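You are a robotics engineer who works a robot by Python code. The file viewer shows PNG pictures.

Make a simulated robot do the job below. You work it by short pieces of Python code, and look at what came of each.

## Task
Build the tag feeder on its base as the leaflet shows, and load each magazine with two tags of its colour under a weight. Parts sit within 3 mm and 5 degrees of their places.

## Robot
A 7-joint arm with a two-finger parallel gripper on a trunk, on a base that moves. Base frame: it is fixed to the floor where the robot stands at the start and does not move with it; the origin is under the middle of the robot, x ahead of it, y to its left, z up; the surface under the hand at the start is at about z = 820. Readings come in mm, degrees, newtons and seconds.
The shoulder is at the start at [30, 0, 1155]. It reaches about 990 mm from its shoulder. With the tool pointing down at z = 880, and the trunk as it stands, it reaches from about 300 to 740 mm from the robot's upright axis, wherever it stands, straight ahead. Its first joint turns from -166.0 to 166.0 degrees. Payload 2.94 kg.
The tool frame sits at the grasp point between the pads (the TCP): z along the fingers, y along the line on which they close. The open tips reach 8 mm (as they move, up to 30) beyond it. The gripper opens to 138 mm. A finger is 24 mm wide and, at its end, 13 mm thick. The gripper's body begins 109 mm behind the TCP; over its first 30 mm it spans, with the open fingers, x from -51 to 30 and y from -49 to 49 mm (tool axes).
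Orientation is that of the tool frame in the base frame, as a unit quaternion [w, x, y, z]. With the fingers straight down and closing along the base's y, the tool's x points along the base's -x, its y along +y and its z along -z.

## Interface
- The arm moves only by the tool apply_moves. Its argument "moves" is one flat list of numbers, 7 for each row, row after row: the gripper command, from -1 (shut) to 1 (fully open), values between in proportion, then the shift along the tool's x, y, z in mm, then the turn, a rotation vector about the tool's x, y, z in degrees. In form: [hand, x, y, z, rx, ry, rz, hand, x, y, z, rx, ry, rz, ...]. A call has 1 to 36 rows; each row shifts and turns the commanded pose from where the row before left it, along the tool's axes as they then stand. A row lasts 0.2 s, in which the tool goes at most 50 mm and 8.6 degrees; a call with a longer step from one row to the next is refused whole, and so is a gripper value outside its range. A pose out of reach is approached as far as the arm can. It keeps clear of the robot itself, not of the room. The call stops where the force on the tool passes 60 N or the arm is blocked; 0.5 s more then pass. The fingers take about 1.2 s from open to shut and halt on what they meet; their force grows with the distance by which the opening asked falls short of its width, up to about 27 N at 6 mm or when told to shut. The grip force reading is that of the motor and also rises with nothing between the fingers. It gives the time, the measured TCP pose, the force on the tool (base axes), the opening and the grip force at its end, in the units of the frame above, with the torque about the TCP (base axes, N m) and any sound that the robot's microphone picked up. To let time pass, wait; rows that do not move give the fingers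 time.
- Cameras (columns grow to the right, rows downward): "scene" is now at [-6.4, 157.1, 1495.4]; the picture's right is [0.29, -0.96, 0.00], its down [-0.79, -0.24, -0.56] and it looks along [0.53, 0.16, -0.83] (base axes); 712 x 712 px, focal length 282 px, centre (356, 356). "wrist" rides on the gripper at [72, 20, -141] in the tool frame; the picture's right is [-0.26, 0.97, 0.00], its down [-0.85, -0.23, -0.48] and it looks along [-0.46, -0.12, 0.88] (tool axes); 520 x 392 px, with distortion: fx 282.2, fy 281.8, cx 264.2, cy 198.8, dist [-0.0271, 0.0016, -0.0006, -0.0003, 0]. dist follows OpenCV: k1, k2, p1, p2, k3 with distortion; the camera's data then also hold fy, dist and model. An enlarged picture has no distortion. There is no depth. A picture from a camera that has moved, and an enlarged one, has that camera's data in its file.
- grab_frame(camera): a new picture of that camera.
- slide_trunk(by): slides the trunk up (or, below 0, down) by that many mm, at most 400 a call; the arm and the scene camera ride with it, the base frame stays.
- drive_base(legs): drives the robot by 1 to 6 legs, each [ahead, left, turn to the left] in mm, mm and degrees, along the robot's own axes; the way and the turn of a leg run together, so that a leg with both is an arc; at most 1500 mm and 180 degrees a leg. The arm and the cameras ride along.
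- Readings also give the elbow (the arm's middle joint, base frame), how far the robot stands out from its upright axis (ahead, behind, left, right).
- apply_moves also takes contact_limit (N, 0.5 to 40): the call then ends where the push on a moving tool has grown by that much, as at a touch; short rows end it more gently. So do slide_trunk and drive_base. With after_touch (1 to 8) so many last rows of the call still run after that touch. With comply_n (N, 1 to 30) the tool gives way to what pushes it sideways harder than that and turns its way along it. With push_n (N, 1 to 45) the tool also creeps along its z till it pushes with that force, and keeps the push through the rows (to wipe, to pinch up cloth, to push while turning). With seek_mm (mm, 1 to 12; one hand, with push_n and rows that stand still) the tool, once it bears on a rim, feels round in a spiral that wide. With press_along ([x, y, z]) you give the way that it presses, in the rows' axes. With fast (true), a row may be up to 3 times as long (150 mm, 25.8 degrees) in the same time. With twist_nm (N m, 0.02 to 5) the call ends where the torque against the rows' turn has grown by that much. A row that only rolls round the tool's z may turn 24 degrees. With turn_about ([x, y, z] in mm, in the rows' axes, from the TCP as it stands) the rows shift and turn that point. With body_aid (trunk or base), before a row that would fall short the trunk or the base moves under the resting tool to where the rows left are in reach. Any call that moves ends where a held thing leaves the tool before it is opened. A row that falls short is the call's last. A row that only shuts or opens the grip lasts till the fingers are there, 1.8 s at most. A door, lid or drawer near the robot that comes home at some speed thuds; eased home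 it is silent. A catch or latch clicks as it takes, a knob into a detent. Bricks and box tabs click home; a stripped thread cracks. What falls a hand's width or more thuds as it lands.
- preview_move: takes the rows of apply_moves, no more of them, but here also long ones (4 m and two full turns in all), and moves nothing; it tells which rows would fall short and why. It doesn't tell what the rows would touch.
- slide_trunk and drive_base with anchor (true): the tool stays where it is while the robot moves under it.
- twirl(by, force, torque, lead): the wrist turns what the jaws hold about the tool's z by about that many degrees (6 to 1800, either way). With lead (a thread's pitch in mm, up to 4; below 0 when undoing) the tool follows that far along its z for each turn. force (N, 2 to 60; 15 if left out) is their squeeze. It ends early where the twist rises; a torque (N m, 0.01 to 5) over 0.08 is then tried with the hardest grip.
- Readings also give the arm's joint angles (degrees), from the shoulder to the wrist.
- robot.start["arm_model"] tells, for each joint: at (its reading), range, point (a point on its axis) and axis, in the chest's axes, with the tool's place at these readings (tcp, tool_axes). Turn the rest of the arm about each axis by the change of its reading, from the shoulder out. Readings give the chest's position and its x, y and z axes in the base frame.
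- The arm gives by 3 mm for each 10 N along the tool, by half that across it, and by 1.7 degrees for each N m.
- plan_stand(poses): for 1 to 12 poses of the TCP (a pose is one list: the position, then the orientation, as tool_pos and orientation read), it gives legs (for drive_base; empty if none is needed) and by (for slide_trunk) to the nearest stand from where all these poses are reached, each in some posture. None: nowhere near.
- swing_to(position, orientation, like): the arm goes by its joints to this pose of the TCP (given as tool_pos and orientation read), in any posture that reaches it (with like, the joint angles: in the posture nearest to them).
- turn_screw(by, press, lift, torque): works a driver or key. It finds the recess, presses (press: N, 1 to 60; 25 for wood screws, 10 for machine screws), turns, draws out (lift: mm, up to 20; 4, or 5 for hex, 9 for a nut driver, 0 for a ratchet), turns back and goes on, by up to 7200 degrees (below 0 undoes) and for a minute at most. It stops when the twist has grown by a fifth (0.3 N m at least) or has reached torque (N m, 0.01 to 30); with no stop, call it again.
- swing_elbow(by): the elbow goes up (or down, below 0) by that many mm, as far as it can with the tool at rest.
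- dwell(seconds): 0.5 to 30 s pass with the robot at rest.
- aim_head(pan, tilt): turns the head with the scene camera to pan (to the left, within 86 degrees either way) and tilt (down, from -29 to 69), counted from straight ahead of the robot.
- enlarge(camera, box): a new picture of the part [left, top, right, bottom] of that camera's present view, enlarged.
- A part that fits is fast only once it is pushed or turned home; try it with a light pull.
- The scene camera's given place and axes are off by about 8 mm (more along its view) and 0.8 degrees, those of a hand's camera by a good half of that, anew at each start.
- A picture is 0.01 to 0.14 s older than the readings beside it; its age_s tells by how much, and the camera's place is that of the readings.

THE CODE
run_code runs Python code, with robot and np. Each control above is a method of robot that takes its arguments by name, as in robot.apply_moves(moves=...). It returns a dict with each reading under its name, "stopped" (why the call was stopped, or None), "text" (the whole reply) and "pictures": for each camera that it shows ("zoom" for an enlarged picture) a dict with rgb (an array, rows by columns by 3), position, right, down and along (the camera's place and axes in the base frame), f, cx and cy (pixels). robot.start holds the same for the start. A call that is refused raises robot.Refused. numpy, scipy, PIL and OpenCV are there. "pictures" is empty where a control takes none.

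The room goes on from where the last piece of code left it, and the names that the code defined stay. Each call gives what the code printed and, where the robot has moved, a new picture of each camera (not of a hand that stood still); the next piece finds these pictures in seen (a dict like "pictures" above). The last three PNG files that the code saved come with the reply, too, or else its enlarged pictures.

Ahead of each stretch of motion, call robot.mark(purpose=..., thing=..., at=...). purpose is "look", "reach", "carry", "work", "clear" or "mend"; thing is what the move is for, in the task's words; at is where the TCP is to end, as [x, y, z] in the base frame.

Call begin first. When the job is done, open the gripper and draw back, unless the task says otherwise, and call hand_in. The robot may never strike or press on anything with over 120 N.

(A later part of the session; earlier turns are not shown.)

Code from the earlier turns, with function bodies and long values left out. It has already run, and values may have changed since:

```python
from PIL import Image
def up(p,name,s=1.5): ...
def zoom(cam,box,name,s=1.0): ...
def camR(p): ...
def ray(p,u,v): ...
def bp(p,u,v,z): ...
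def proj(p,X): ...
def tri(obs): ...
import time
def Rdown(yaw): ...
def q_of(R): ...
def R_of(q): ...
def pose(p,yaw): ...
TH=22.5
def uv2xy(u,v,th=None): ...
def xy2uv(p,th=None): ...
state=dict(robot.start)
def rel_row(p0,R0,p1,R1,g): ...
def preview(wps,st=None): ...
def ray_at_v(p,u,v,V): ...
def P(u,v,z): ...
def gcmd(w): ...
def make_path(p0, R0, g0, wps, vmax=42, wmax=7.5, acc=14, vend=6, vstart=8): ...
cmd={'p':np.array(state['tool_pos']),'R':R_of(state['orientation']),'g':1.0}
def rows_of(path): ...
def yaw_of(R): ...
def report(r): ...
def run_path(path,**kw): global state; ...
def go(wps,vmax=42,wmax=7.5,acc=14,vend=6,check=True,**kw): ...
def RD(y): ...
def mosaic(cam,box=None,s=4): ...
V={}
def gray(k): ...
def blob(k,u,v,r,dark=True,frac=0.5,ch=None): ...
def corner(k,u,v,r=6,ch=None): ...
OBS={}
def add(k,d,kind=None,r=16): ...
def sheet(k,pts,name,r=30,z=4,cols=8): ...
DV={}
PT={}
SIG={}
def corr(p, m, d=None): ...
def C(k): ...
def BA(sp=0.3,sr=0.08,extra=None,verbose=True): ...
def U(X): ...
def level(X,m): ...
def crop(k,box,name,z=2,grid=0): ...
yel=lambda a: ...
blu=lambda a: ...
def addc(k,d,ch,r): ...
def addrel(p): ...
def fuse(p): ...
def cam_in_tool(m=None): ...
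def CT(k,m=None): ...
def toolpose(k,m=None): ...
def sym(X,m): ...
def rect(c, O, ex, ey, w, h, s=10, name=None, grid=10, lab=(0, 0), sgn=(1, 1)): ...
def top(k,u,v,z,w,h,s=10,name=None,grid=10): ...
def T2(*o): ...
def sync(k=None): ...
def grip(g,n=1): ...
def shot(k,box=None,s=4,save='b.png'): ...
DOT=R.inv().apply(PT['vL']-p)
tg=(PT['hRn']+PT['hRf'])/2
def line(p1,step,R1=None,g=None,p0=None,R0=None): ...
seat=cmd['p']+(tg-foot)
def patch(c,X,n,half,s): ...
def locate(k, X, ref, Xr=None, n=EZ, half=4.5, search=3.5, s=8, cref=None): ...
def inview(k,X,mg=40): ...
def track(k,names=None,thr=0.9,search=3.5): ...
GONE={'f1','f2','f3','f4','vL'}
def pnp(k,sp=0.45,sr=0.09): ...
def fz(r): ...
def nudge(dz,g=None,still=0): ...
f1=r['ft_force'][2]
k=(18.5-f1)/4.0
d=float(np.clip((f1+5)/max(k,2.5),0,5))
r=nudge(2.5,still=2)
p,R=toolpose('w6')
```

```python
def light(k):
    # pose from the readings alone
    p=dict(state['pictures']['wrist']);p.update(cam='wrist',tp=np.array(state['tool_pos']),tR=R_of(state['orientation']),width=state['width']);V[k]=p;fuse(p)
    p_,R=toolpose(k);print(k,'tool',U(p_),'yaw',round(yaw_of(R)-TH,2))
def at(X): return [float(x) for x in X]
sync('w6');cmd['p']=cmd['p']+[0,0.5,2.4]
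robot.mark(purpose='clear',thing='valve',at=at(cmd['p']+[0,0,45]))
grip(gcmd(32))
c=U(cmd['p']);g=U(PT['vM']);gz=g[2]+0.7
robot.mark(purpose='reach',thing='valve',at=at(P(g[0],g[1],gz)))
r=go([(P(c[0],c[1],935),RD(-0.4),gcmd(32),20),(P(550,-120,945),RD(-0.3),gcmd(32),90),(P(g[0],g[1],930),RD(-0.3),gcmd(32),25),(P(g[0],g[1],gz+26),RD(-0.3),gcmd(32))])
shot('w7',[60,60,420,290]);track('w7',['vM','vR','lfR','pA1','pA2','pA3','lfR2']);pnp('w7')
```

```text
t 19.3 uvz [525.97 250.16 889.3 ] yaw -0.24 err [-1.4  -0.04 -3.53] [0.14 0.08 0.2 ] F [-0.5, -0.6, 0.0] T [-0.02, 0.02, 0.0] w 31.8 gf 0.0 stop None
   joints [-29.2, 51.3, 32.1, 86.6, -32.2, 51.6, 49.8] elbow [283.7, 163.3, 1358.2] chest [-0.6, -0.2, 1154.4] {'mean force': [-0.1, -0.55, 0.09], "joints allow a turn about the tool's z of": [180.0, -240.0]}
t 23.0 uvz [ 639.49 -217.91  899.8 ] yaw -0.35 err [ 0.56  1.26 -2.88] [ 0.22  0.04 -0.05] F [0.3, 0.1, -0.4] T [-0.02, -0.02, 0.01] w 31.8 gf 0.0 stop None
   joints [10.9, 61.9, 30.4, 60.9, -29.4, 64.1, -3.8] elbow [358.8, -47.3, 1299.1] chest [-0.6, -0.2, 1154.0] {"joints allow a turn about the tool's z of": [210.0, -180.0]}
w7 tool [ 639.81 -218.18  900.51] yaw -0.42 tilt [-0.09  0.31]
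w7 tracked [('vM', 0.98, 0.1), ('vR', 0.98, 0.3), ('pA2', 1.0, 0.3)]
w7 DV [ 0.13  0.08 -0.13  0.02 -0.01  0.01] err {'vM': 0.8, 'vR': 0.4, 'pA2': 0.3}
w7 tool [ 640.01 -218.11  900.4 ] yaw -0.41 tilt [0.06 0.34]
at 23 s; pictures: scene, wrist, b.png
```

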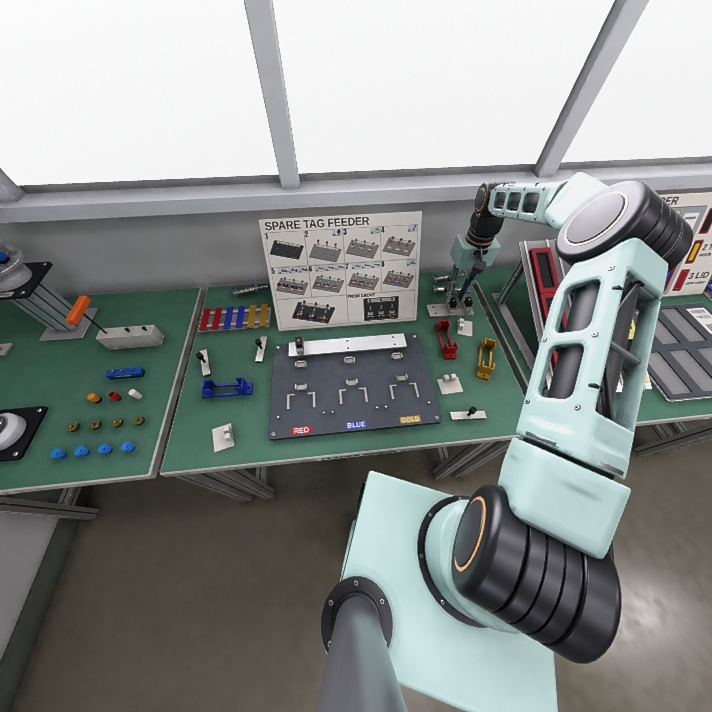

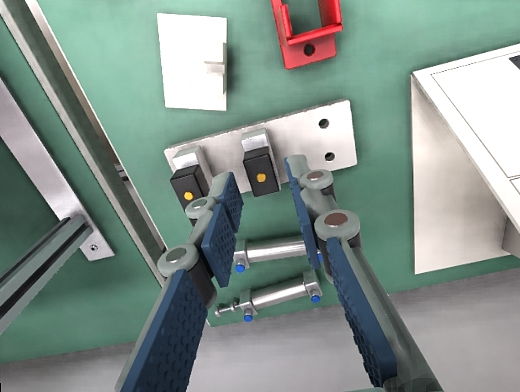

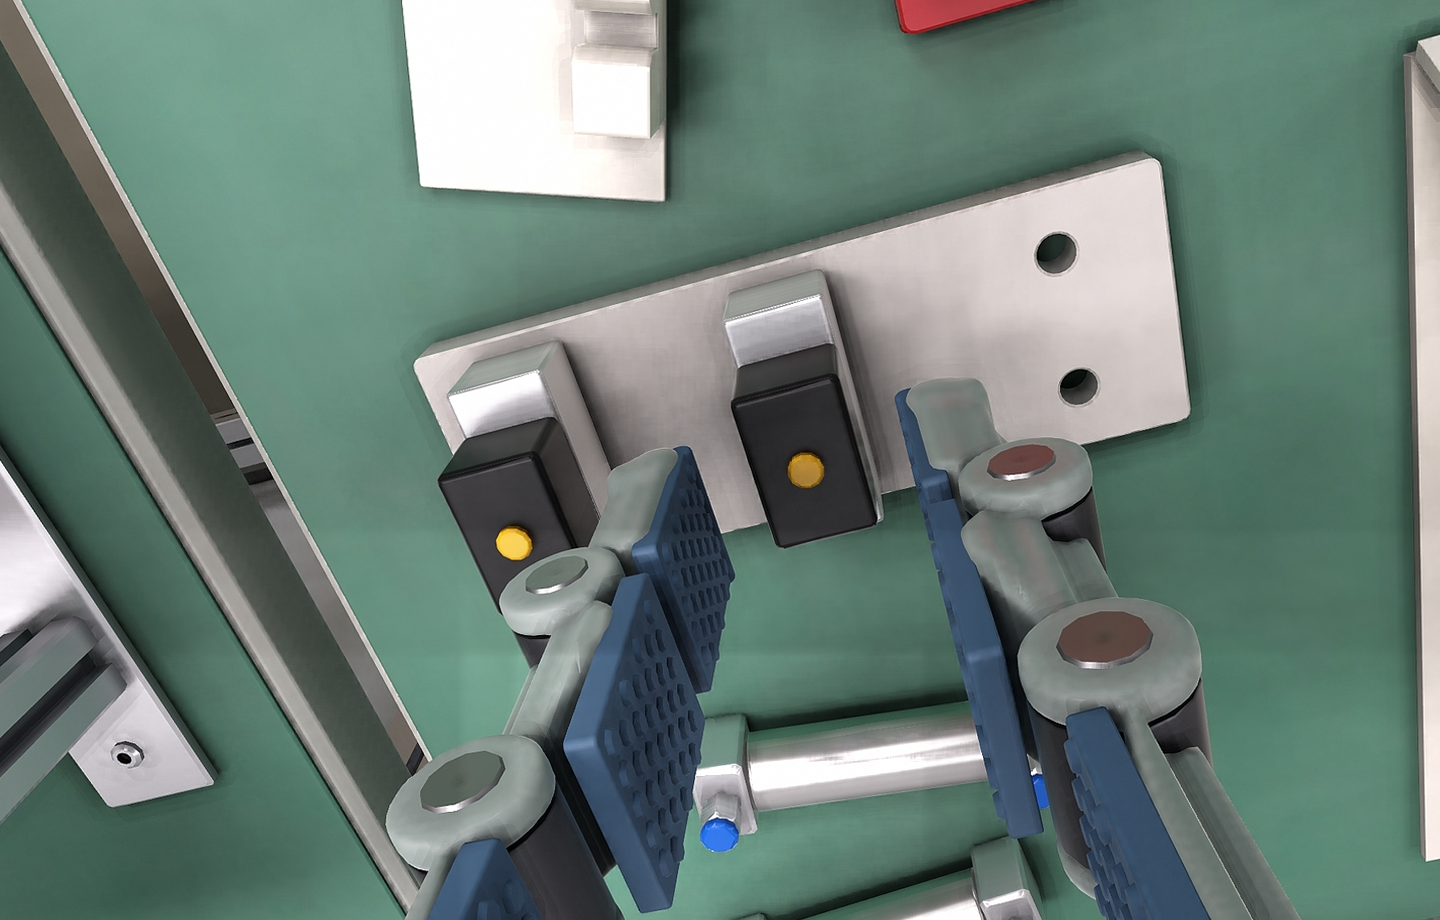

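```python
def grasp(tp,tR,gopen,vmax=16,g=-1.0,mid=None):
    path=make_path(cmd['p'],cmd['R'],cmd['g'],[(tp+[0,0,mid or 0.6*(cmd['p'][2]-tp[2])],tR,gopen,4),(tp,tR,gopen)],vmax=vmax,vend=4)
    return run_path(path+[(tp,tR,g)])
def valve_pick(kh,kg,name,others):
    global DOT
    sync(kh);gp=PT[name]+[0,0,0.7]
    r=grasp(gp,RD(-0.3),gcmd(29))
    assert 16<r['width']<19
    GONE.add(name)
    shot(kg,[60,20,400,260],save=None);track(kg,others);pnp(kg)
    p,R=toolpose(kg);d=blob(kg,1050-240,782-80,36,False,.5,yel)
    X=bp(C(kg),*d,PT[name][2]);DOT=R.inv().apply(X-p);print('dot',d,DOT,'moved',U(X)-U(PT[name]))
    sync(kg)
def valve_carry(tg,kh):
    c=U(cmd['p']);t=U(tg)
    robot.mark(purpose='carry',thing='valve',at=at(tg+[0,0,38]))
    wps=[(P(c[0],c[1],c[2]+12),cmd['R'],-1,0),(P(c[0],c[1],930),cmd['R'],-1,22),(P(555,-135,940),RD(-0.37),-1,70),(P(t[0],t[1]-10,935),RD(-0.37),-1,35),(P(t[0]+0.8,t[1]+0.7,905),RD(-0.37),-1)]
    r=go(wps,vend=5,acc=11)
    shot(kh,[0,30,520,300]);track(kh);pnp(kh)
    print('dot',blob(kh,1050,782-120,36,False,.5,yel))
    p,R=toolpose(kh);print('foot',U(p+R.apply(DOT+[0,0,37.5])),'target',t)
valve_pick('w7','w8','vM',['vR','pA1','pA2','pA3','lfR'])
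tg=(PT['hBn']+PT['hBf'])/2
valve_carry(tg,'w9')
```

```text
t 24.6 uvz [ 637.2  -219.78  875.1 ] yaw -0.01 err [-0.84 -1.34 -1.58] [-0.32 -0.18  0.29] F [0.0, 0.4, -1.0] T [0.06, -0.03, 0.02] w 18.0 gf 27.0 stop None
   joints [11.5, 63.9, 31.2, 61.9, -32.1, 62.0, -2.7] elbow [362.7, -49.3, 1284.4] chest [0.0, 0.1, 1153.9] {"joints allow a turn about the tool's z of": [210.0, -180.0]}
w8 tool [ 637.14 -219.71  876.02] yaw -0.04 tilt [ 0.1  -0.28]
w8 tracked [('vR', 0.99, 1.0), ('pA2', 1.0, 0.9)]
w8 DV [ 0.5   0.37  0.07  0.04 -0.06  0.03] err {'vR': 0.4, 'pA2': 0.3}
w8 tool [ 637.92 -219.48  876.17] yaw -0.01 tilt [ 0.05 -0.28]
dot (809.2309322398726, 713.5246362305738) [-0.62 -0.7   0.19] moved [ 0.05 -1.32  0.  ]
t 27.8 uvz [526.36 117.84 905.3 ] yaw -0.49 err [-0.22  0.51  0.3 ] [ 0.2   0.16 -0.12] F [1.4, 0.4, -0.1] T [0.03, -0.01, 0.02] w 18.0 gf 26.6 stop None
   joints [-13.0, 43.9, 32.9, 98.4, -30.6, 47.1, 38.0] elbow [289.8, 80.3, 1391.3] chest [-1.4, 1.5, 1155.1] {"joints allow a turn about the tool's z of": [200.0, -230.0]}
w9 tool [527.08 118.13 905.74] yaw -0.52 tilt [-0.19  0.21]
w9 tracked [('hGf', 0.97, 0.6), ('hGn', 0.97, 0.7), ('lfM', 0.98, 0.6), ('lfR', 0.97, 0.9)]
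w9 DV [-0.5  -0.06  0.11 -0.05  0.02 -0.02] err {'hGf': 0.1, 'hGn': 0.5, 'lfM': 0.5, 'lfR': 0.5}
w9 tool [526.5  118.16 905.81] yaw -0.53 tilt [-0.13  0.23]
dot (1049.8467361847531, 673.8155056472925)
foot [527.03 117.61 868.12] target [525.57 116.58 852.06]
at 28 s; pictures: scene, wrist
```

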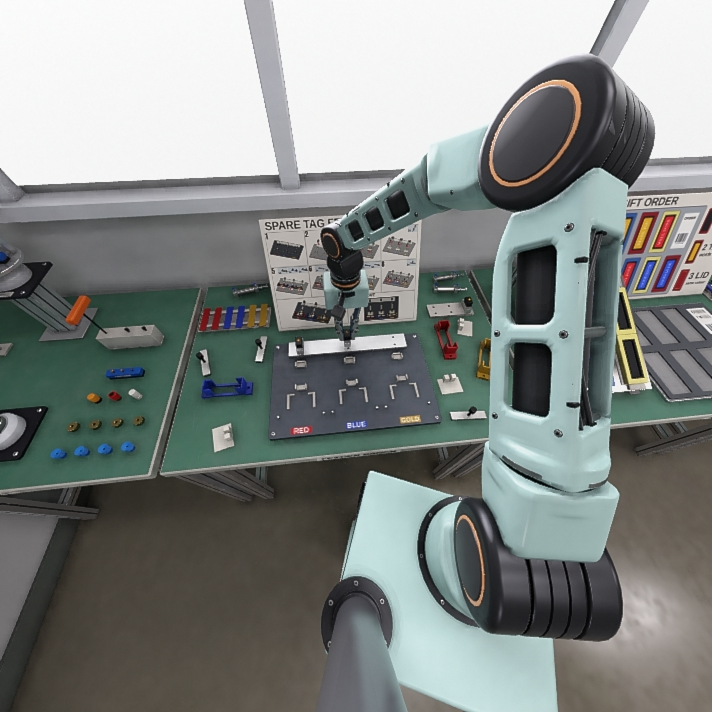

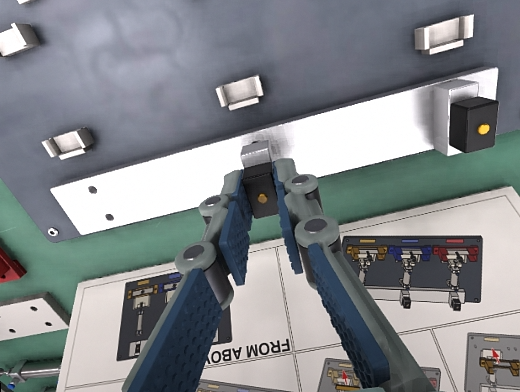

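```python
ims=[]
for k,z in(('w4',0.71),('w9',0.19)):
    ims.append(rect(CT(k),[0,0,z+1],[0,-1,0],[1,0,0],14,26,16,None,2,(0,0),(-1,1)))
for k,z in(('w4',0.71),('w9',0.19)):
    ims.append(rect(CT(k),[0,0,z+19.5],[0,-1,0],[1,0,0],14,26,16,None,2,(0,0),(-1,1)))
Image.fromarray((255*(np.hstack(ims)/255.)**0.7).astype(np.uint8)).save('z1.png')
```

```text
at 28 s; pictures: z1.png
```

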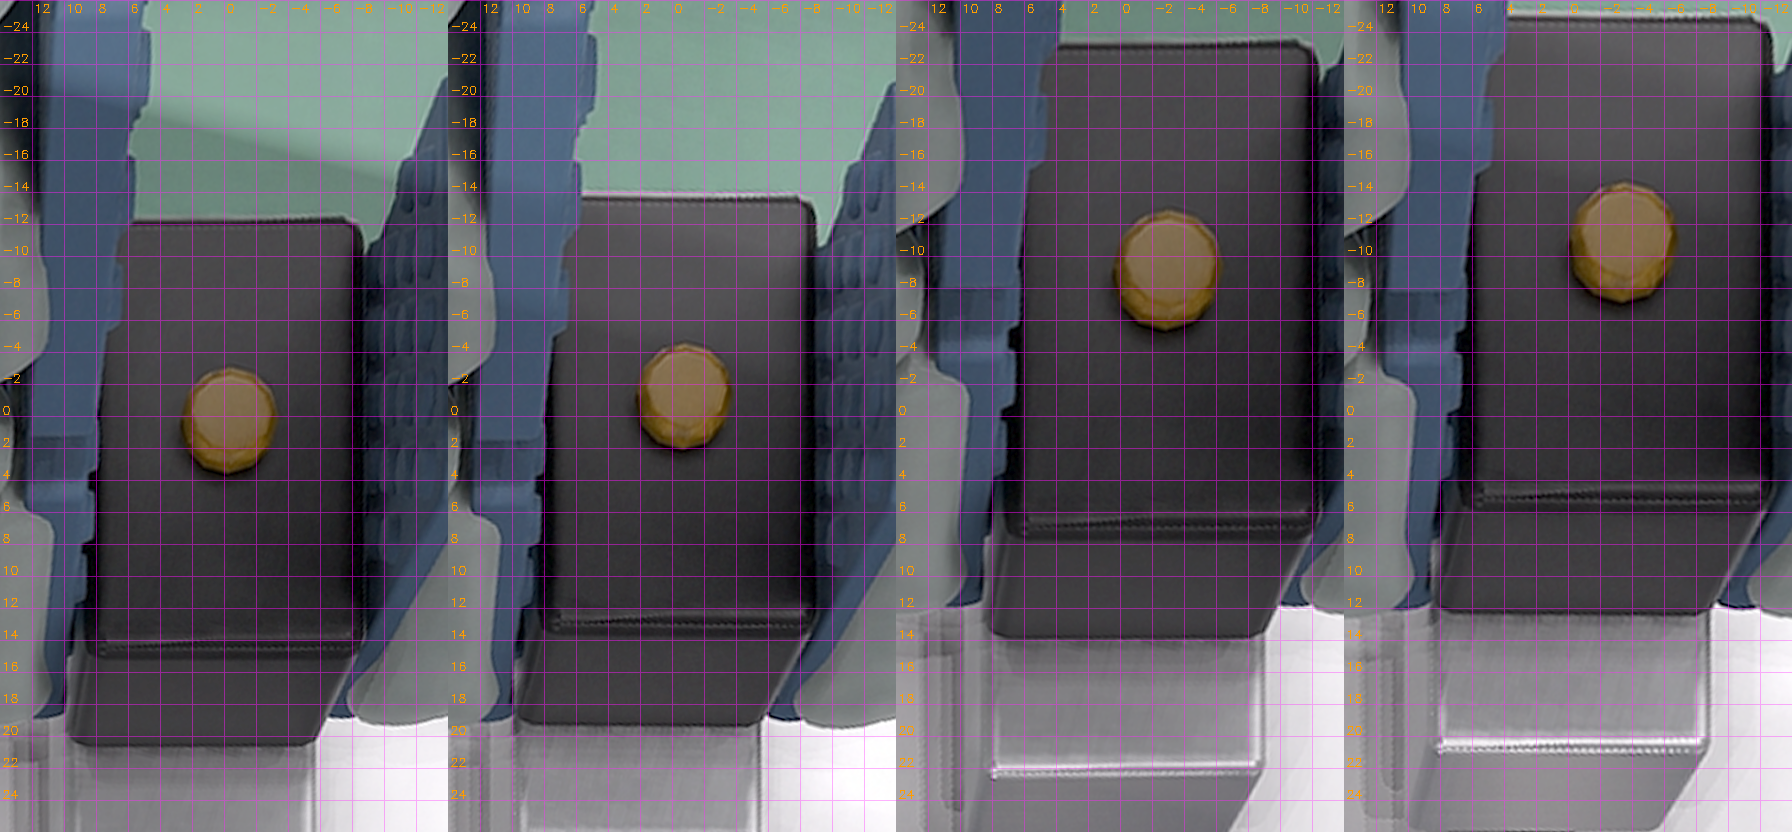

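```python
ims=[]
for k,z in(('w4',0.71),('w8',0.19),('w9',0.19)):
    ims.append(rect(CT(k),[18,0,z+37.5],[0,-1,0],[1,0,0],14,14,20,None,2,(0,18),(-1,1)))
Image.fromarray(np.hstack(ims)).save('z1.png')
zs=zoom('scene',[327,320,372,365],'z2.png',1.2)
```

```text
at 28 s; pictures: z1.png, z2.png
```

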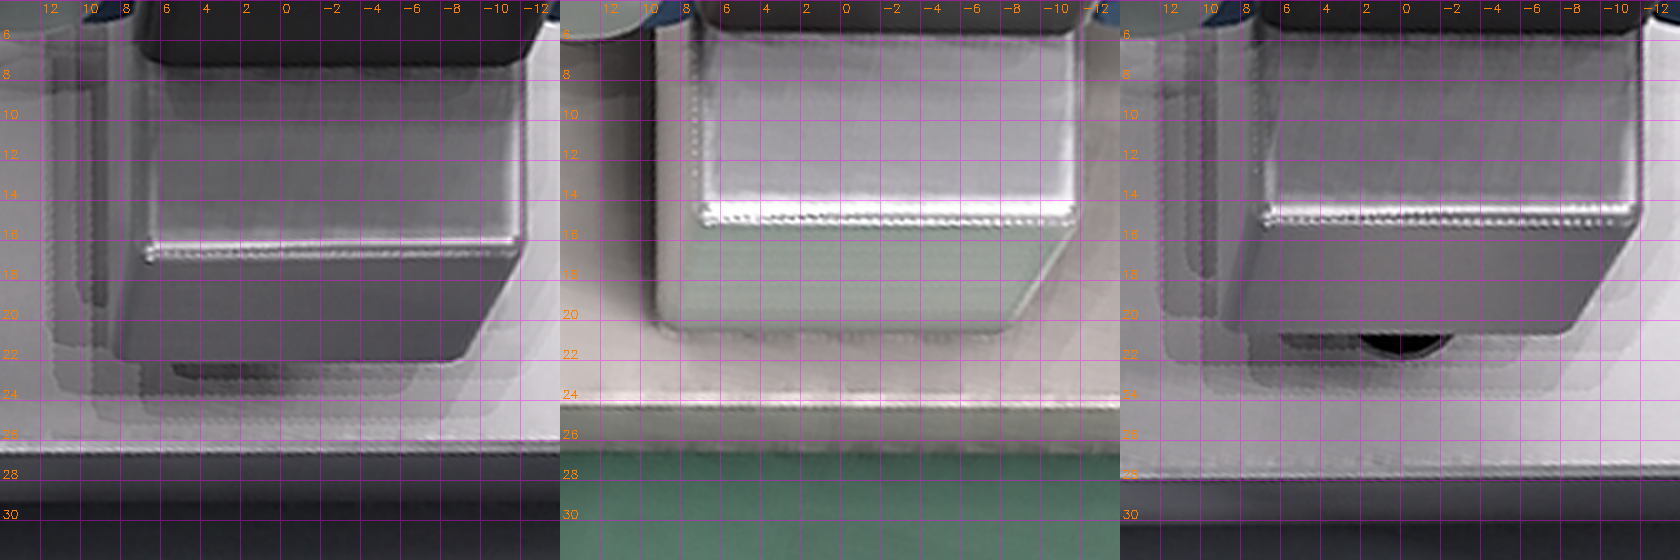

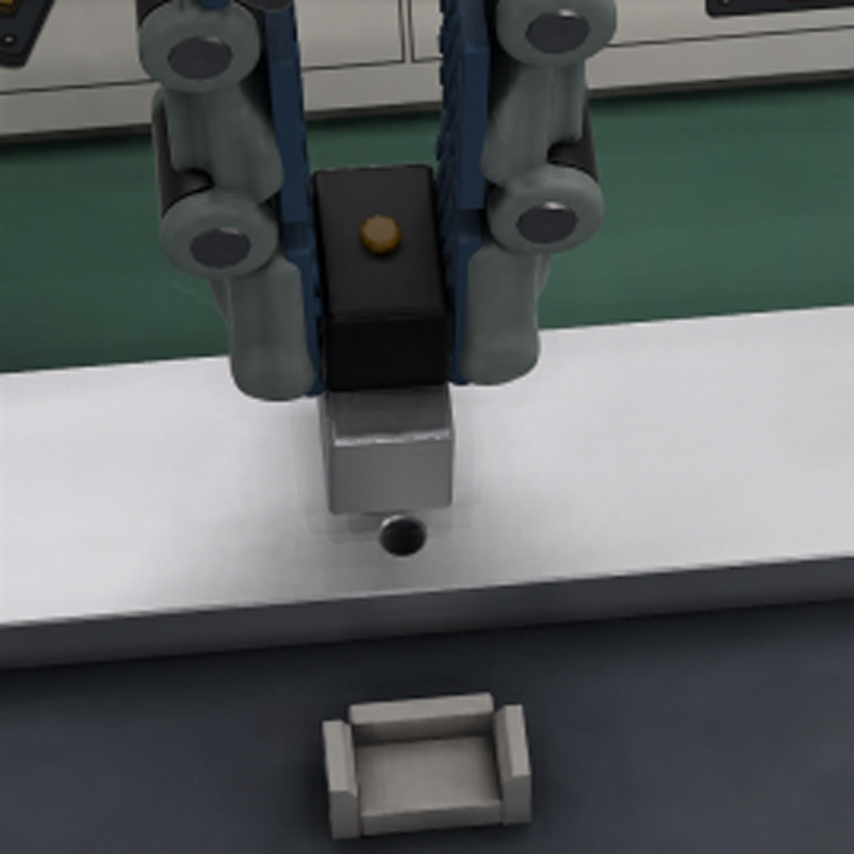

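```python
def valve_seat(kh,kk,FOOT,tg):
    sync(kh);seat=cmd['p']+(tg-(cmd['p']+cmd['R'].apply(FOOT)))
    a=seat+[0,0,9.5]
    run_path(line(a,3.5)+line(seat+[0,0,6.5],3,p0=a))
    shot(kk,[0,60,520,260],save=None);track(kk);pnp(kk)
    p,R=toolpose(kk);e=tg-(p+R.apply(FOOT));print('left to go',U(e))
    if np.hypot(*e[:2])>0.9: return False
    sync(kk);robot.mark(purpose='work',thing='valve',at=at(seat))
    q=cmd['p']+[e[0]*.6,e[1]*.6,0]
    r=run_path([(q,cmd['R'],-1)]*6,push_n=20)
    return r
def pull_check(r):
    d=r['ft_force'][2]/2.05+2.4;z0=r['tool_pos'][2]
    r=nudge(d,still=2);print('rose',round(r['tool_pos'][2]-z0,2),'pull',fz(r));return r
FOOT=np.array([-0.62,0.7,37.7])
r=valve_seat('w9','w10',FOOT,tg)
if r and 'heard' in r: r=pull_check(r)
```

```text
t 29.0 uvz [524.71 115.17 895.9 ] yaw -0.49 err [-0.07 -0.64 -0.36] [ 0.27 -0.01  0.05] F [0.1, 0.3, 1.3] T [0.03, 0.0, 0.04] w 18.0 gf 27.2 stop None
   joints [-12.9, 44.5, 32.4, 99.0, -31.1, 45.7, 38.1] elbow [292.2, 77.6, 1388.4] chest [-1.5, 1.4, 1155.1] {"joints allow a turn about the tool's z of": [200.0, -230.0]}
w10 tool [524.75 115.73 896.51] yaw -0.53 tilt [-0.21  0.38]
w10 tracked [('hGf', 1.0, 0.6), ('hGn', 1.0, 0.5)]
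w10 DV [ 0.16 -0.02  0.15 -0.01 -0.03  0.01] err {'hGf': 0.4, 'hGn': 0.2}
w10 tool [524.96 115.61 896.7 ] yaw -0.51 tilt [-0.02  0.41]
left to go [-0.    0.01 -6.95]
t 30.3 uvz [524.2  117.33 888.9 ] yaw -0.49 err [-1.35  1.29 -7.8 ] [-0.03 -0.11  0.03] F [-2.0, -0.2, 18.5] T [-0.03, 0.08, 0.05] w 18.0 gf 26.7 stop None
   joints [-13.5, 45.4, 31.8, 98.8, -31.5, 44.9, 38.3] elbow [294.0, 82.6, 1386.5] chest [-2.1, 0.4, 1154.6] {'mean force': [-1.25, 0.81, 10.76], "joints allow a turn about the tool's z of": [200.0, -230.0], 'heard': 'snap'}
t 31.6 uvz [524.2  117.33 888.9 ] yaw -0.49 err [ -1.35   1.29 -19.23] [-0.03 -0.11  0.03] F [0.3, 4.0, -6.8] T [0.13, -0.08, 0.02] w 18.0 gf 26.7 stop None
   joints [-13.4, 45.0, 31.8, 99.2, -31.2, 44.8, 38.1] elbow [292.0, 81.7, 1391.7] chest [0.2, -0.2, 1154.6] {'mean force': [-0.04, 3.52, -6.36], "joints allow a turn about the tool's z of": [200.0, -230.0]}
rose 0.0 pull -6.36
at 32 s; pictures: scene, wrist, 285_zoom.png, 286_zoom.png, 287_zoom.png
```

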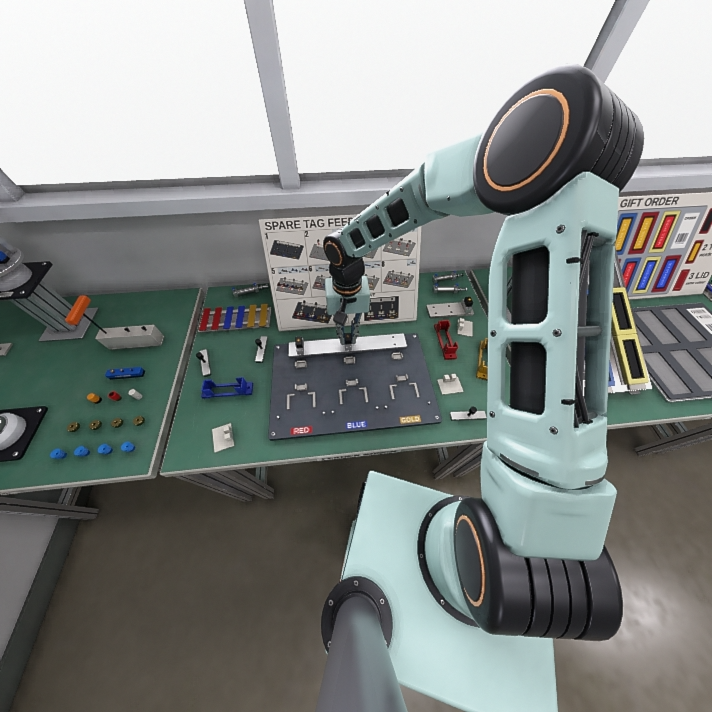

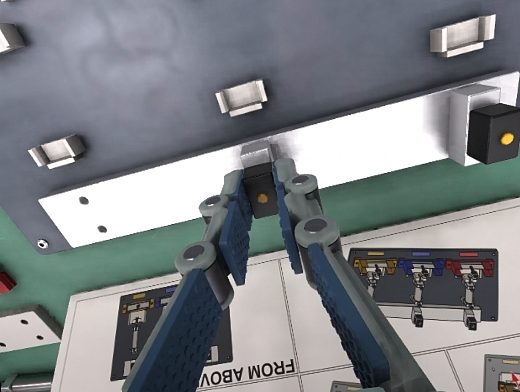

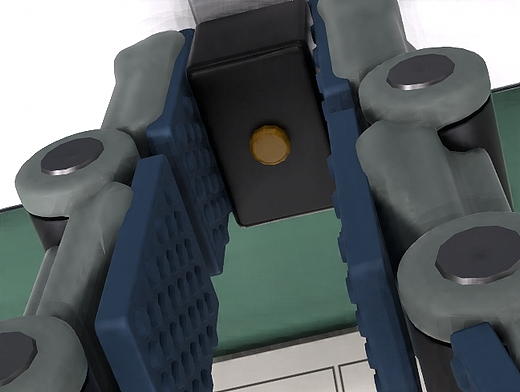

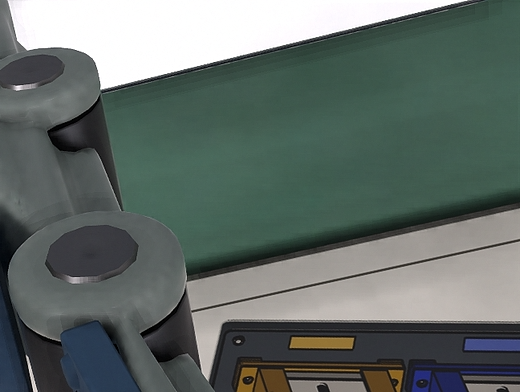

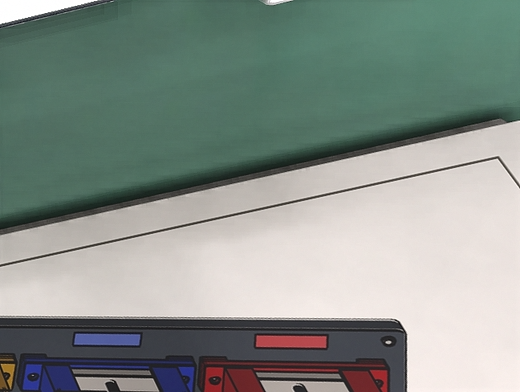

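```python
def release(w,thing,rise=45):
    light('tmp');sync('tmp')
    robot.mark(purpose='clear',thing=thing,at=at(cmd['p']+[0,0,rise]))
    grip(gcmd(w));light('tmp');sync('tmp')
GONE|={'hRn','hRf','hBn','hBf'}
release(32,'valve')
c=U(cmd['p']);g=U(PT['vR']);gz=g[2]+0.7
robot.mark(purpose='reach',thing='valve',at=at(P(g[0],g[1],gz)))
r=go([(P(c[0],c[1],935),RD(-0.4),gcmd(32),20),(P(550,-130,942),RD(-0.3),gcmd(32),90),(P(g[0],g[1],930),RD(-0.3),gcmd(32),25),(P(g[0]-0.5,g[1],gz+26),RD(-0.3),gcmd(32))])
shot('w11');track('w11',['vR','lfR','pA1','pA2','pA3','lfR2','xs']);pnp('w11')
valve_pick('w11','w12','vR',['pA1','pA2','pA3','lfR','xs'])
tg=(PT['hGn']+PT['hGf'])/2
def valve_carry(tg,kh):
    c=U(cmd['p']);t=U(tg)
    robot.mark(purpose='carry',thing='valve',at=at(tg+[0,0,38]))
    wps=[(P(c[0],c[1],c[2]+12),cmd['R'],-1,0),(P(c[0],c[1],930),cmd['R'],-1,22),(P(560,-130,938),RD(-0.37),-1,70),(P(t[0],t[1]-6,932),RD(-0.37),-1,25),(P(t[0],t[1],904),RD(-0.37),-1)]
    r=go(wps,vend=5,acc=11)
    shot(kh,None,save=None);track(kh);pnp(kh)
    print('dot',blob(kh,1050,782,36,False,.5,yel))
    p,R=toolpose(kh);print('foot',U(p+R.apply(DOT+[0,0,37.5])),'target',t)
valve_carry(tg,'w13')
Image.fromarray(np.hstack([rect(CT('w13'),[18,0,DOT[2]+37.5],[0,-1,0],[1,0,0],14,14,20,None,2,(0,18),(-1,1))])).save('z1.png')
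```

```text
Traceback (most recent call last):
  File "code31", line 7, in <module>
    release(32,'valve')
    ~~~~~~~^^^^^^^^^^^^
  File "code31", line 3, in release
    light('tmp');sync('tmp')
    ~~~~~^^^^^^^
  File "code26", line 4, in light
    p=dict(state['pictures']['wrist']);p.update(cam='wrist',tp=np.array(state['tool_pos']),tR=R_of(state['orientation']),width=state['width']);V[k]=p;fuse(p)
           ~~~~~~~~~~~~~~~~~^^^^^^^^^
KeyError: 'wrist'
at 32 s; pictures: none, as the robot has not moved
```

```python
def light(k):
    p=dict(robot.grab_frame(camera='wrist')['pictures']['wrist']);p.update(cam='wrist',tp=np.array(state['tool_pos']),tR=R_of(state['orientation']),width=state['width']);V[k]=p;fuse(p);DV.pop(k,None)
    p_,R=toolpose(k);print(k,'tool',U(p_),'yaw',round(yaw_of(R)-TH,2))
release(32,'valve')
c=U(cmd['p']);g=U(PT['vR']);gz=g[2]+0.7
robot.mark(purpose='reach',thing='valve',at=at(P(g[0],g[1],gz)))
r=go([(P(c[0],c[1],935),RD(-0.4),gcmd(32),20),(P(550,-130,942),RD(-0.3),gcmd(32),90),(P(g[0],g[1],930),RD(-0.3),gcmd(32),25),(P(g[0]-0.5,g[1],gz+26),RD(-0.3),gcmd(32))])
shot('w11');track('w11',['vR','lfR','pA1','pA2','pA3','lfR2','xs']);pnp('w11')
valve_pick('w11','w12','vR',['pA1','pA2','pA3','lfR','xs'])
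tg=(PT['hGn']+PT['hGf'])/2
def valve_carry(tg,kh):
    c=U(cmd['p']);t=U(tg)
    robot.mark(purpose='carry',thing='valve',at=at(tg+[0,0,38]))
    wps=[(P(c[0],c[1],c[2]+12),cmd['R'],-1,0),(P(c[0],c[1],930),cmd['R'],-1,22),(P(560,-130,938),RD(-0.37),-1,70),(P(t[0],t[1]-6,932),RD(-0.37),-1,25),(P(t[0],t[1],904),RD(-0.37),-1)]
    r=go(wps,vend=5,acc=11)
    shot(kh,None,save=None);track(kh);pnp(kh)
    print('dot',blob(kh,1050,782,36,False,.5,yel))
    p,R=toolpose(kh);print('foot',U(p+R.apply(DOT+[0,0,37.5])),'target',t)
valve_carry(tg,'w13')
Image.fromarray(np.hstack([rect(CT('w13'),[18,0,DOT[2]+37.5],[0,-1,0],[1,0,0],14,14,20,None,2,(0,18),(-1,1))])).save('z1.png')
```

```text
tmp tool [524.22 116.84 889.81] yaw -0.52
t 32.6 uvz [524.39 117.25 889.1 ] yaw -0.49 err [-0.    0.45 -0.71] [-0.04 -0.08  0.03] F [0.3, 0.6, 0.1] T [0.01, -0.01, -0.04] w 32.0 gf 0.1 stop None
   joints [-13.4, 45.1, 31.7, 99.0, -31.2, 44.8, 38.1] elbow [295.6, 82.2, 1390.5] chest [-0.2, -0.7, 1154.7] {'mean force': [0.22, 0.55, -0.85], "joints allow a turn about the tool's z of": [200.0, -230.0]}
tmp tool [524.38 116.8  889.97] yaw -0.51
t 35.9 uvz [ 639.74 -270.62  906.5 ] yaw -0.35 err [ 2.37 -0.91  4.15] [-0.02  0.11 -0.05] F [-0.7, 0.1, -0.7] T [-0.03, -0.02, 0.0] w 32.0 gf 0.0 stop None
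   joints [13.5, 64.9, 30.7, 53.5, -30.0, 68.3, -9.4] elbow [363.5, -62.6, 1282.5] chest [-0.3, -0.7, 1154.5] {"joints allow a turn about the tool's z of": [200.0, -170.0]}
w11 tool [ 639.05 -270.56  906.55] yaw -0.41 tilt [-0.15 -0.03]
w11 tracked [('vR', 0.98, 0.9), ('pA2', 1.0, 0.9), ('xs', 0.94, 1.2)]
w11 DV [ 0.17  0.52 -0.06  0.09 -0.01  0.06] err {'vR': 0.6, 'pA2': 0.2, 'xs': 0.7}
w11 tool [ 639.52 -269.87  906.51] yaw -0.35 tilt [-0.11  0.11]
t 37.5 uvz [ 638.   -269.57  875.4 ] yaw -0.02 err [-0.09 -0.8  -0.95] [-0.47  0.02  0.29] F [0.3, 0.5, 0.2] T [-0.03, 0.0, 0.03] w 18.2 gf 27.6 stop None
   joints [13.2, 66.8, 29.7, 54.6, -30.6, 65.1, -9.0] elbow [366.2, -61.0, 1270.1] chest [-0.2, -0.7, 1154.5] {"joints allow a turn about the tool's z of": [210.0, -170.0]}
w12 tool [ 638.32 -268.95  876.1 ] yaw -0.06 tilt [-0.01 -0.41]
w12 tracked [('pA2', 1.0, 0.3)]
w12 DV [-0.15 -0.13 -0.01 -0.02  0.02 -0.  ] err {'pA2': 0.2}
w12 tool [ 638.06 -269.03  876.06] yaw -0.06 tilt [-0.19 -0.38]
dot (810.4397820965842, 710.3355853614028) [-0.28 -0.43  0.41] moved [-0.06 -0.6   0.  ]
t 40.3 uvz [524.41 -14.92 904.  ] yaw -0.6 err [-0.56  0.26  0.  ] [ 0.    0.   -0.23] F [-0.5, -0.4, -1.0] T [-0.02, 0.01, -0.02] w 18.2 gf 27.5 stop None
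   joints [2.2, 41.5, 32.1, 102.7, -30.0, 44.6, 23.5] elbow [291.9, 10.3, 1405.9] chest [0.1, -0.7, 1154.9] {"joints allow a turn about the tool's z of": [220.0, -220.0]}
w13 tool [524.29 -14.76 904.85] yaw -0.59 tilt [-0.02  0.06]
w13 tracked [('lfC', 0.99, 1.4), ('lfM', 0.97, 0.5), ('sBR', 0.91, 0.3), ('lfR2', 0.97, 0.5), ('pA1', 0.99, 0.7), ('pA2', 0.99, 0.2), ('pA3', 0.97, 0.4)]
w13 DV [ 0.52 -0.24  0.06  0.06 -0.   -0.02] err {'lfC': 5.2, 'lfM': 3.1, 'sBR': 1.3, 'lfR2': 0.7, 'pA1': 1.5, 'pA2': 0.6, 'pA3': 0.7}
w13 tool [524.72 -15.09 904.92] yaw -0.62 tilt [0.02 0.11]
dot (1050.4630002036452, 790.7991972983064)
foot [525.02 -15.44 867.01] target [524.82 -15.37 852.08]
at 40 s; pictures: scene, wrist, z1.png
```

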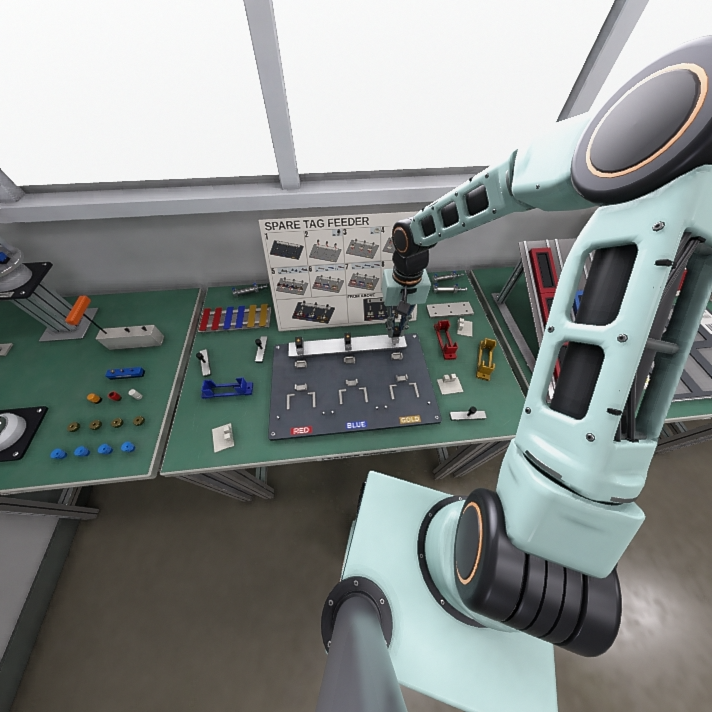

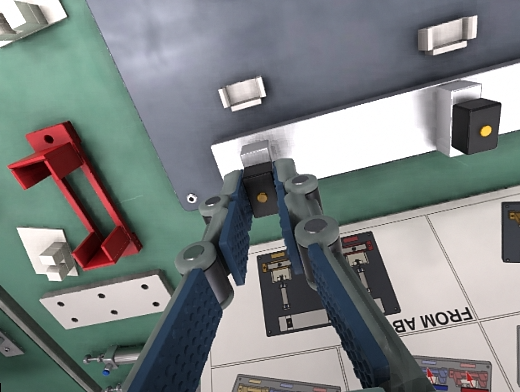

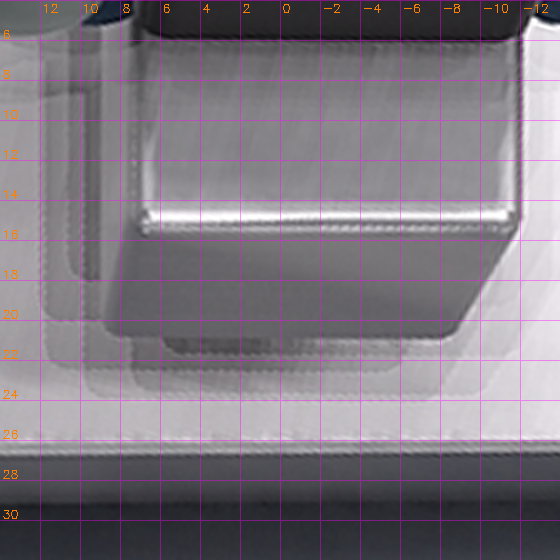

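```python
for key in [('w13','lfC')]: OBS.pop(key,None)
for kk in ('w3','w8','w12'): OBS.pop((kk,'vL'),None)
t0=time.time();sd=BA(sp=0.45,sr=0.08,extra=sym);print(time.time()-t0)
tg=(PT['hGn']+PT['hGf'])/2
FOOT=np.array([-0.3,0.3,37.9])
p,R=toolpose('w13');print('foot',U(p+R.apply(FOOT)),U(tg))
r=valve_seat('w13','w14',FOOT,tg)
if r and 'heard' in r: r=pull_check(r)
Image.fromarray(V['w11']['rgb']).save('b.png');Image.new('RGB',(8,8)).save('x.png')
```

```text
wrist [ 0.07 -1.04  0.56 -0.01  0.08 -0.04] +- [0.55 2.34 3.27 0.09 0.08 0.06] 
scene [-3.38 -6.02  0.21 -0.5   0.69  0.27] +- [1.2  2.8  3.26 0.13 0.1  0.08] cost 34.6
s0 [ 0.02  0.09  0.01 -0.01  0.01 -0.  ] rms 0.36 0.46 worst rTL 2.1
s2 [-0.01 -0.07  0.    0.   -0.   -0.  ] rms 0.25 0.33 worst lfR2 1.0
w0 [-0.19 -0.07  0.31  0.   -0.   -0.02] rms 0.45 0.57 worst rTL 1.5
w1 [-0.19  0.04 -0.84  0.03  0.06 -0.  ] rms 0.18 0.29 worst bBR 0.8
w10 [ 0.09  0.02  0.06 -0.   -0.01  0.01] rms 0.0 0.11 worst hGn 0.1
w11 [ 0.04  0.46  0.01  0.05 -0.    0.03] rms 0.02 0.21 worst vR 0.2
w12 [-0.27 -0.29 -0.01 -0.03  0.03 -0.01] rms 0.0 0.18 worst pA2 0.2
w13 [ 0.08 -0.14  0.11  0.03 -0.01 -0.02] rms 0.07 0.28 worst pA1 0.4
w2 [-0.09 -0.09  0.33 -0.07 -0.01 -0.06] rms 0.12 0.19 worst lfR 0.4
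w3 [-0.2   0.06 -0.07 -0.    0.02  0.03] rms 0.05 0.25 worst vM 0.3
w4 [ 0.14  0.08 -0.17  0.01 -0.    0.  ] rms 0.13 0.21 worst cLf 0.4
w5 [ 0.76  0.17  0.02  0.03 -0.05  0.02] rms 0.11 0.21 worst lfM 0.4
w6 [-0.05 -0.22  0.26 -0.06 -0.02  0.03] rms 0.07 0.2 worst sBL 0.3
w7 [ 0.02 -0.03 -0.13  0.   -0.    0.  ] rms 0.08 0.24 worst vR 0.3
w8 [ 0.42  0.23  0.08  0.02 -0.04  0.02] rms 0.01 0.16 worst vR 0.2
w9 [-0.47 -0.11 -0.15 -0.03  0.04 -0.03] rms 0.1 0.23 worst lfR 0.3
5.856077432632446
foot [524.68 -14.53 867.08] [524.19 -15.4  851.35]
t 41.2 uvz [523.83 -15.54 896.8 ] yaw -0.35 err [-0.12  0.18  1.05] [ 0.16 -0.08  0.26] F [-0.5, 0.9, 2.4] T [0.12, 0.0, 0.04] w 18.2 gf 27.1 stop None
   joints [1.9, 42.4, 31.5, 102.8, -30.5, 43.5, 23.4] elbow [292.2, 7.7, 1404.1] chest [-0.9, -0.7, 1155.8] {"joints allow a turn about the tool's z of": [220.0, -220.0]}
w14 tool [523.83 -15.29 896.41] yaw -0.38 tilt [0.01 0.29]
w14 tracked [('lfM', 0.97, 0.5), ('sBR', 0.99, 0.5), ('pA3', 1.0, 0.8)]
w14 DV [ 0.2   0.01  0.1  -0.02 -0.05 -0.  ] err {'lfM': 0.2, 'sBR': 0.2, 'pA3': 0.3}
w14 tool [524.11 -15.45 896.57] yaw -0.38 tilt [0.15 0.23]
left to go [-0.32 -0.4  -7.33]
t 42.5 uvz [523.74 -16.27 889.9 ] yaw -0.35 err [ 0.07 -0.6  -6.67] [-0.16  0.08  0.03] F [-2.1, 1.3, 19.3] T [-0.1, 0.18, 0.05] w 18.2 gf 26.3 stop None
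   joints [1.4, 43.3, 30.9, 102.4, -30.9, 43.0, 23.7] elbow [299.8, 11.5, 1397.7] chest [-1.7, -0.0, 1155.3] {'mean force': [-1.66, 1.37, 12.64], "joints allow a turn about the tool's z of": [220.0, -220.0], 'heard': 'snap'}
t 43.8 uvz [523.7  -16.36 890.  ] yaw -0.35 err [  0.07  -0.7  -18.39] [0.07 0.12 0.03] F [0.5, 3.1, -8.1] T [0.08, -0.01, 0.08] w 18.2 gf 26.5 stop None
   joints [1.6, 42.9, 31.0, 102.9, -30.5, 42.8, 23.5] elbow [297.6, 12.3, 1401.4] chest [-0.0, 0.2, 1154.6] {'mean force': [0.7, 3.04, -8.51], "joints allow a turn about the tool's z of": [220.0, -220.0]}
rose 0.1 pull -8.51
at 44 s; pictures: scene, wrist, x.png
```

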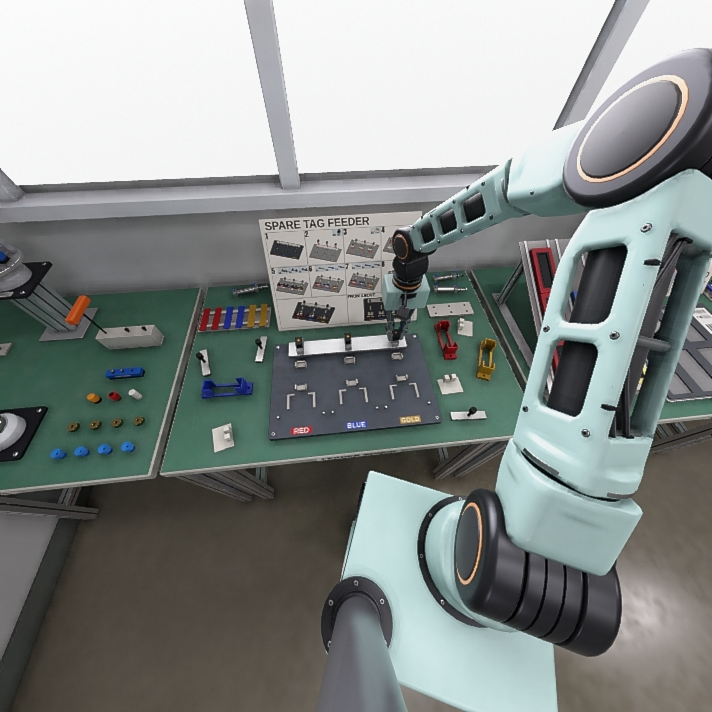

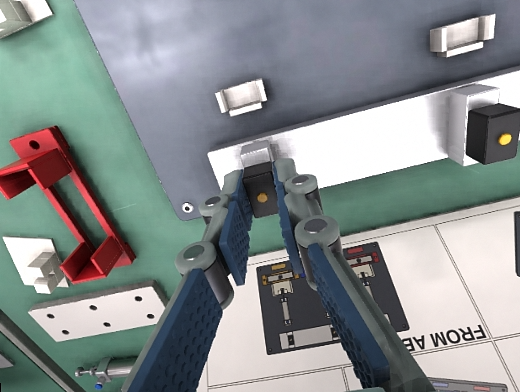

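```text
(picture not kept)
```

```python
def ext(X,m):
    cp,_=cam_in_tool(m['wrist'])
    return np.r_[sym(X,m),(cp[0]-72.35)/0.35,(cp[2]+140.94)/0.05]
GONE|={'hGn','hGf'}
add('w1',dict(gR1=(1560,152),gR2=(1588,149),gR3=(1274,236),gR4=(1298,232),gR5=(1595,336),gR6=(1303,413),gB1=(993,317),gB2=(1015,313),gB3=(739,391),gB4=(760,386),gB5=(1058,478),gB6=(800,548),gG1=(487,463),gG2=(507,458),gG3=(261,528),gG4=(278,523),gG5=(573,607),gG6=(344,669)))
add('s0',dict(gR1=(715,955),gR2=(702,956),gR3=(872,940),gR4=(859,941),gR5=(704.5,868),gR6=(868.5,853),gB1=(1033,924.5),gB2=(1021,925.5),gB3=(1186,909),gB4=(1174,910),gB5=(1015,839),gB6=(1174,824),gG1=(1345,893),gG2=(1333,894),gG3=(1495,879),gG4=(1482,880),gG5=(1318,811),gG6=(1474,797)))
gn=[a+b for a in('gR','gB','gG') for b in '123456']
for n in gn: SIG[n]=1.5
sd=BA(sp=0.45,sr=0.08,extra=ext,verbose=False);print(cam_in_tool()[0])
for n in gn+['bTL','p2','p3','p4','p5','p6','p1','hRn','hGn','pA1','pA2','pA3']: print(n,U(PT[n]))
zg=np.mean([PT[n][2] for n in gn])
a=top('w1',415,117,zg,175,100,6,'z1.png',10)
crop('w11',[560,0,1300,560],'z2.png',1.6)
crop('w13',[0,850,420,1200],'z3.png',2.5)
```

```text
[  72.38   20.14 -140.94]
gR1 [350.89 278.69 843.13]
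gR2 [351.87 284.87 842.27]
gR3 [350.86 214.49 843.06]
gR4 [351.57 220.11 841.82]
gR5 [391.9  284.68 842.58]
gR6 [391.51 214.84 842.02]
gB1 [350.51 147.48 843.44]
gB2 [351.13 152.62 842.16]
gB3 [350.33  83.24 844.05]
gB4 [350.66  88.36 843.34]
gB5 [390.83 152.36 843.16]
gB6 [390.69  83.1  843.24]
gG1 [349.93  15.88 844.46]
gG2 [350.19  20.97 843.91]
gG3 [349.73 -48.87 843.56]
gG4 [349.6  -43.1  844.56]
gG5 [389.32  20.21 845.66]
gG6 [389.52 -49.13 844.11]
bTL [302.82 142.58 840.16]
p2 [331.16 194.69 847.63]
p3 [331.06 172.68 847.6 ]
p4 [330.45  62.75 847.6 ]
p5 [330.34  40.74 847.59]
p6 [329.72 -69.18 847.56]
p1 [331.6  304.52 847.93]
hRn [513.43 248.66 851.84]
hGn [512.06 -15.37 851.83]
pA1 [ 531.18 -256.95  830.87]
pA2 [ 585.62 -275.96  831.04]
pA3 [ 545.2  -216.1   830.31]
at 44 s; pictures: z2.png, z3.png
```

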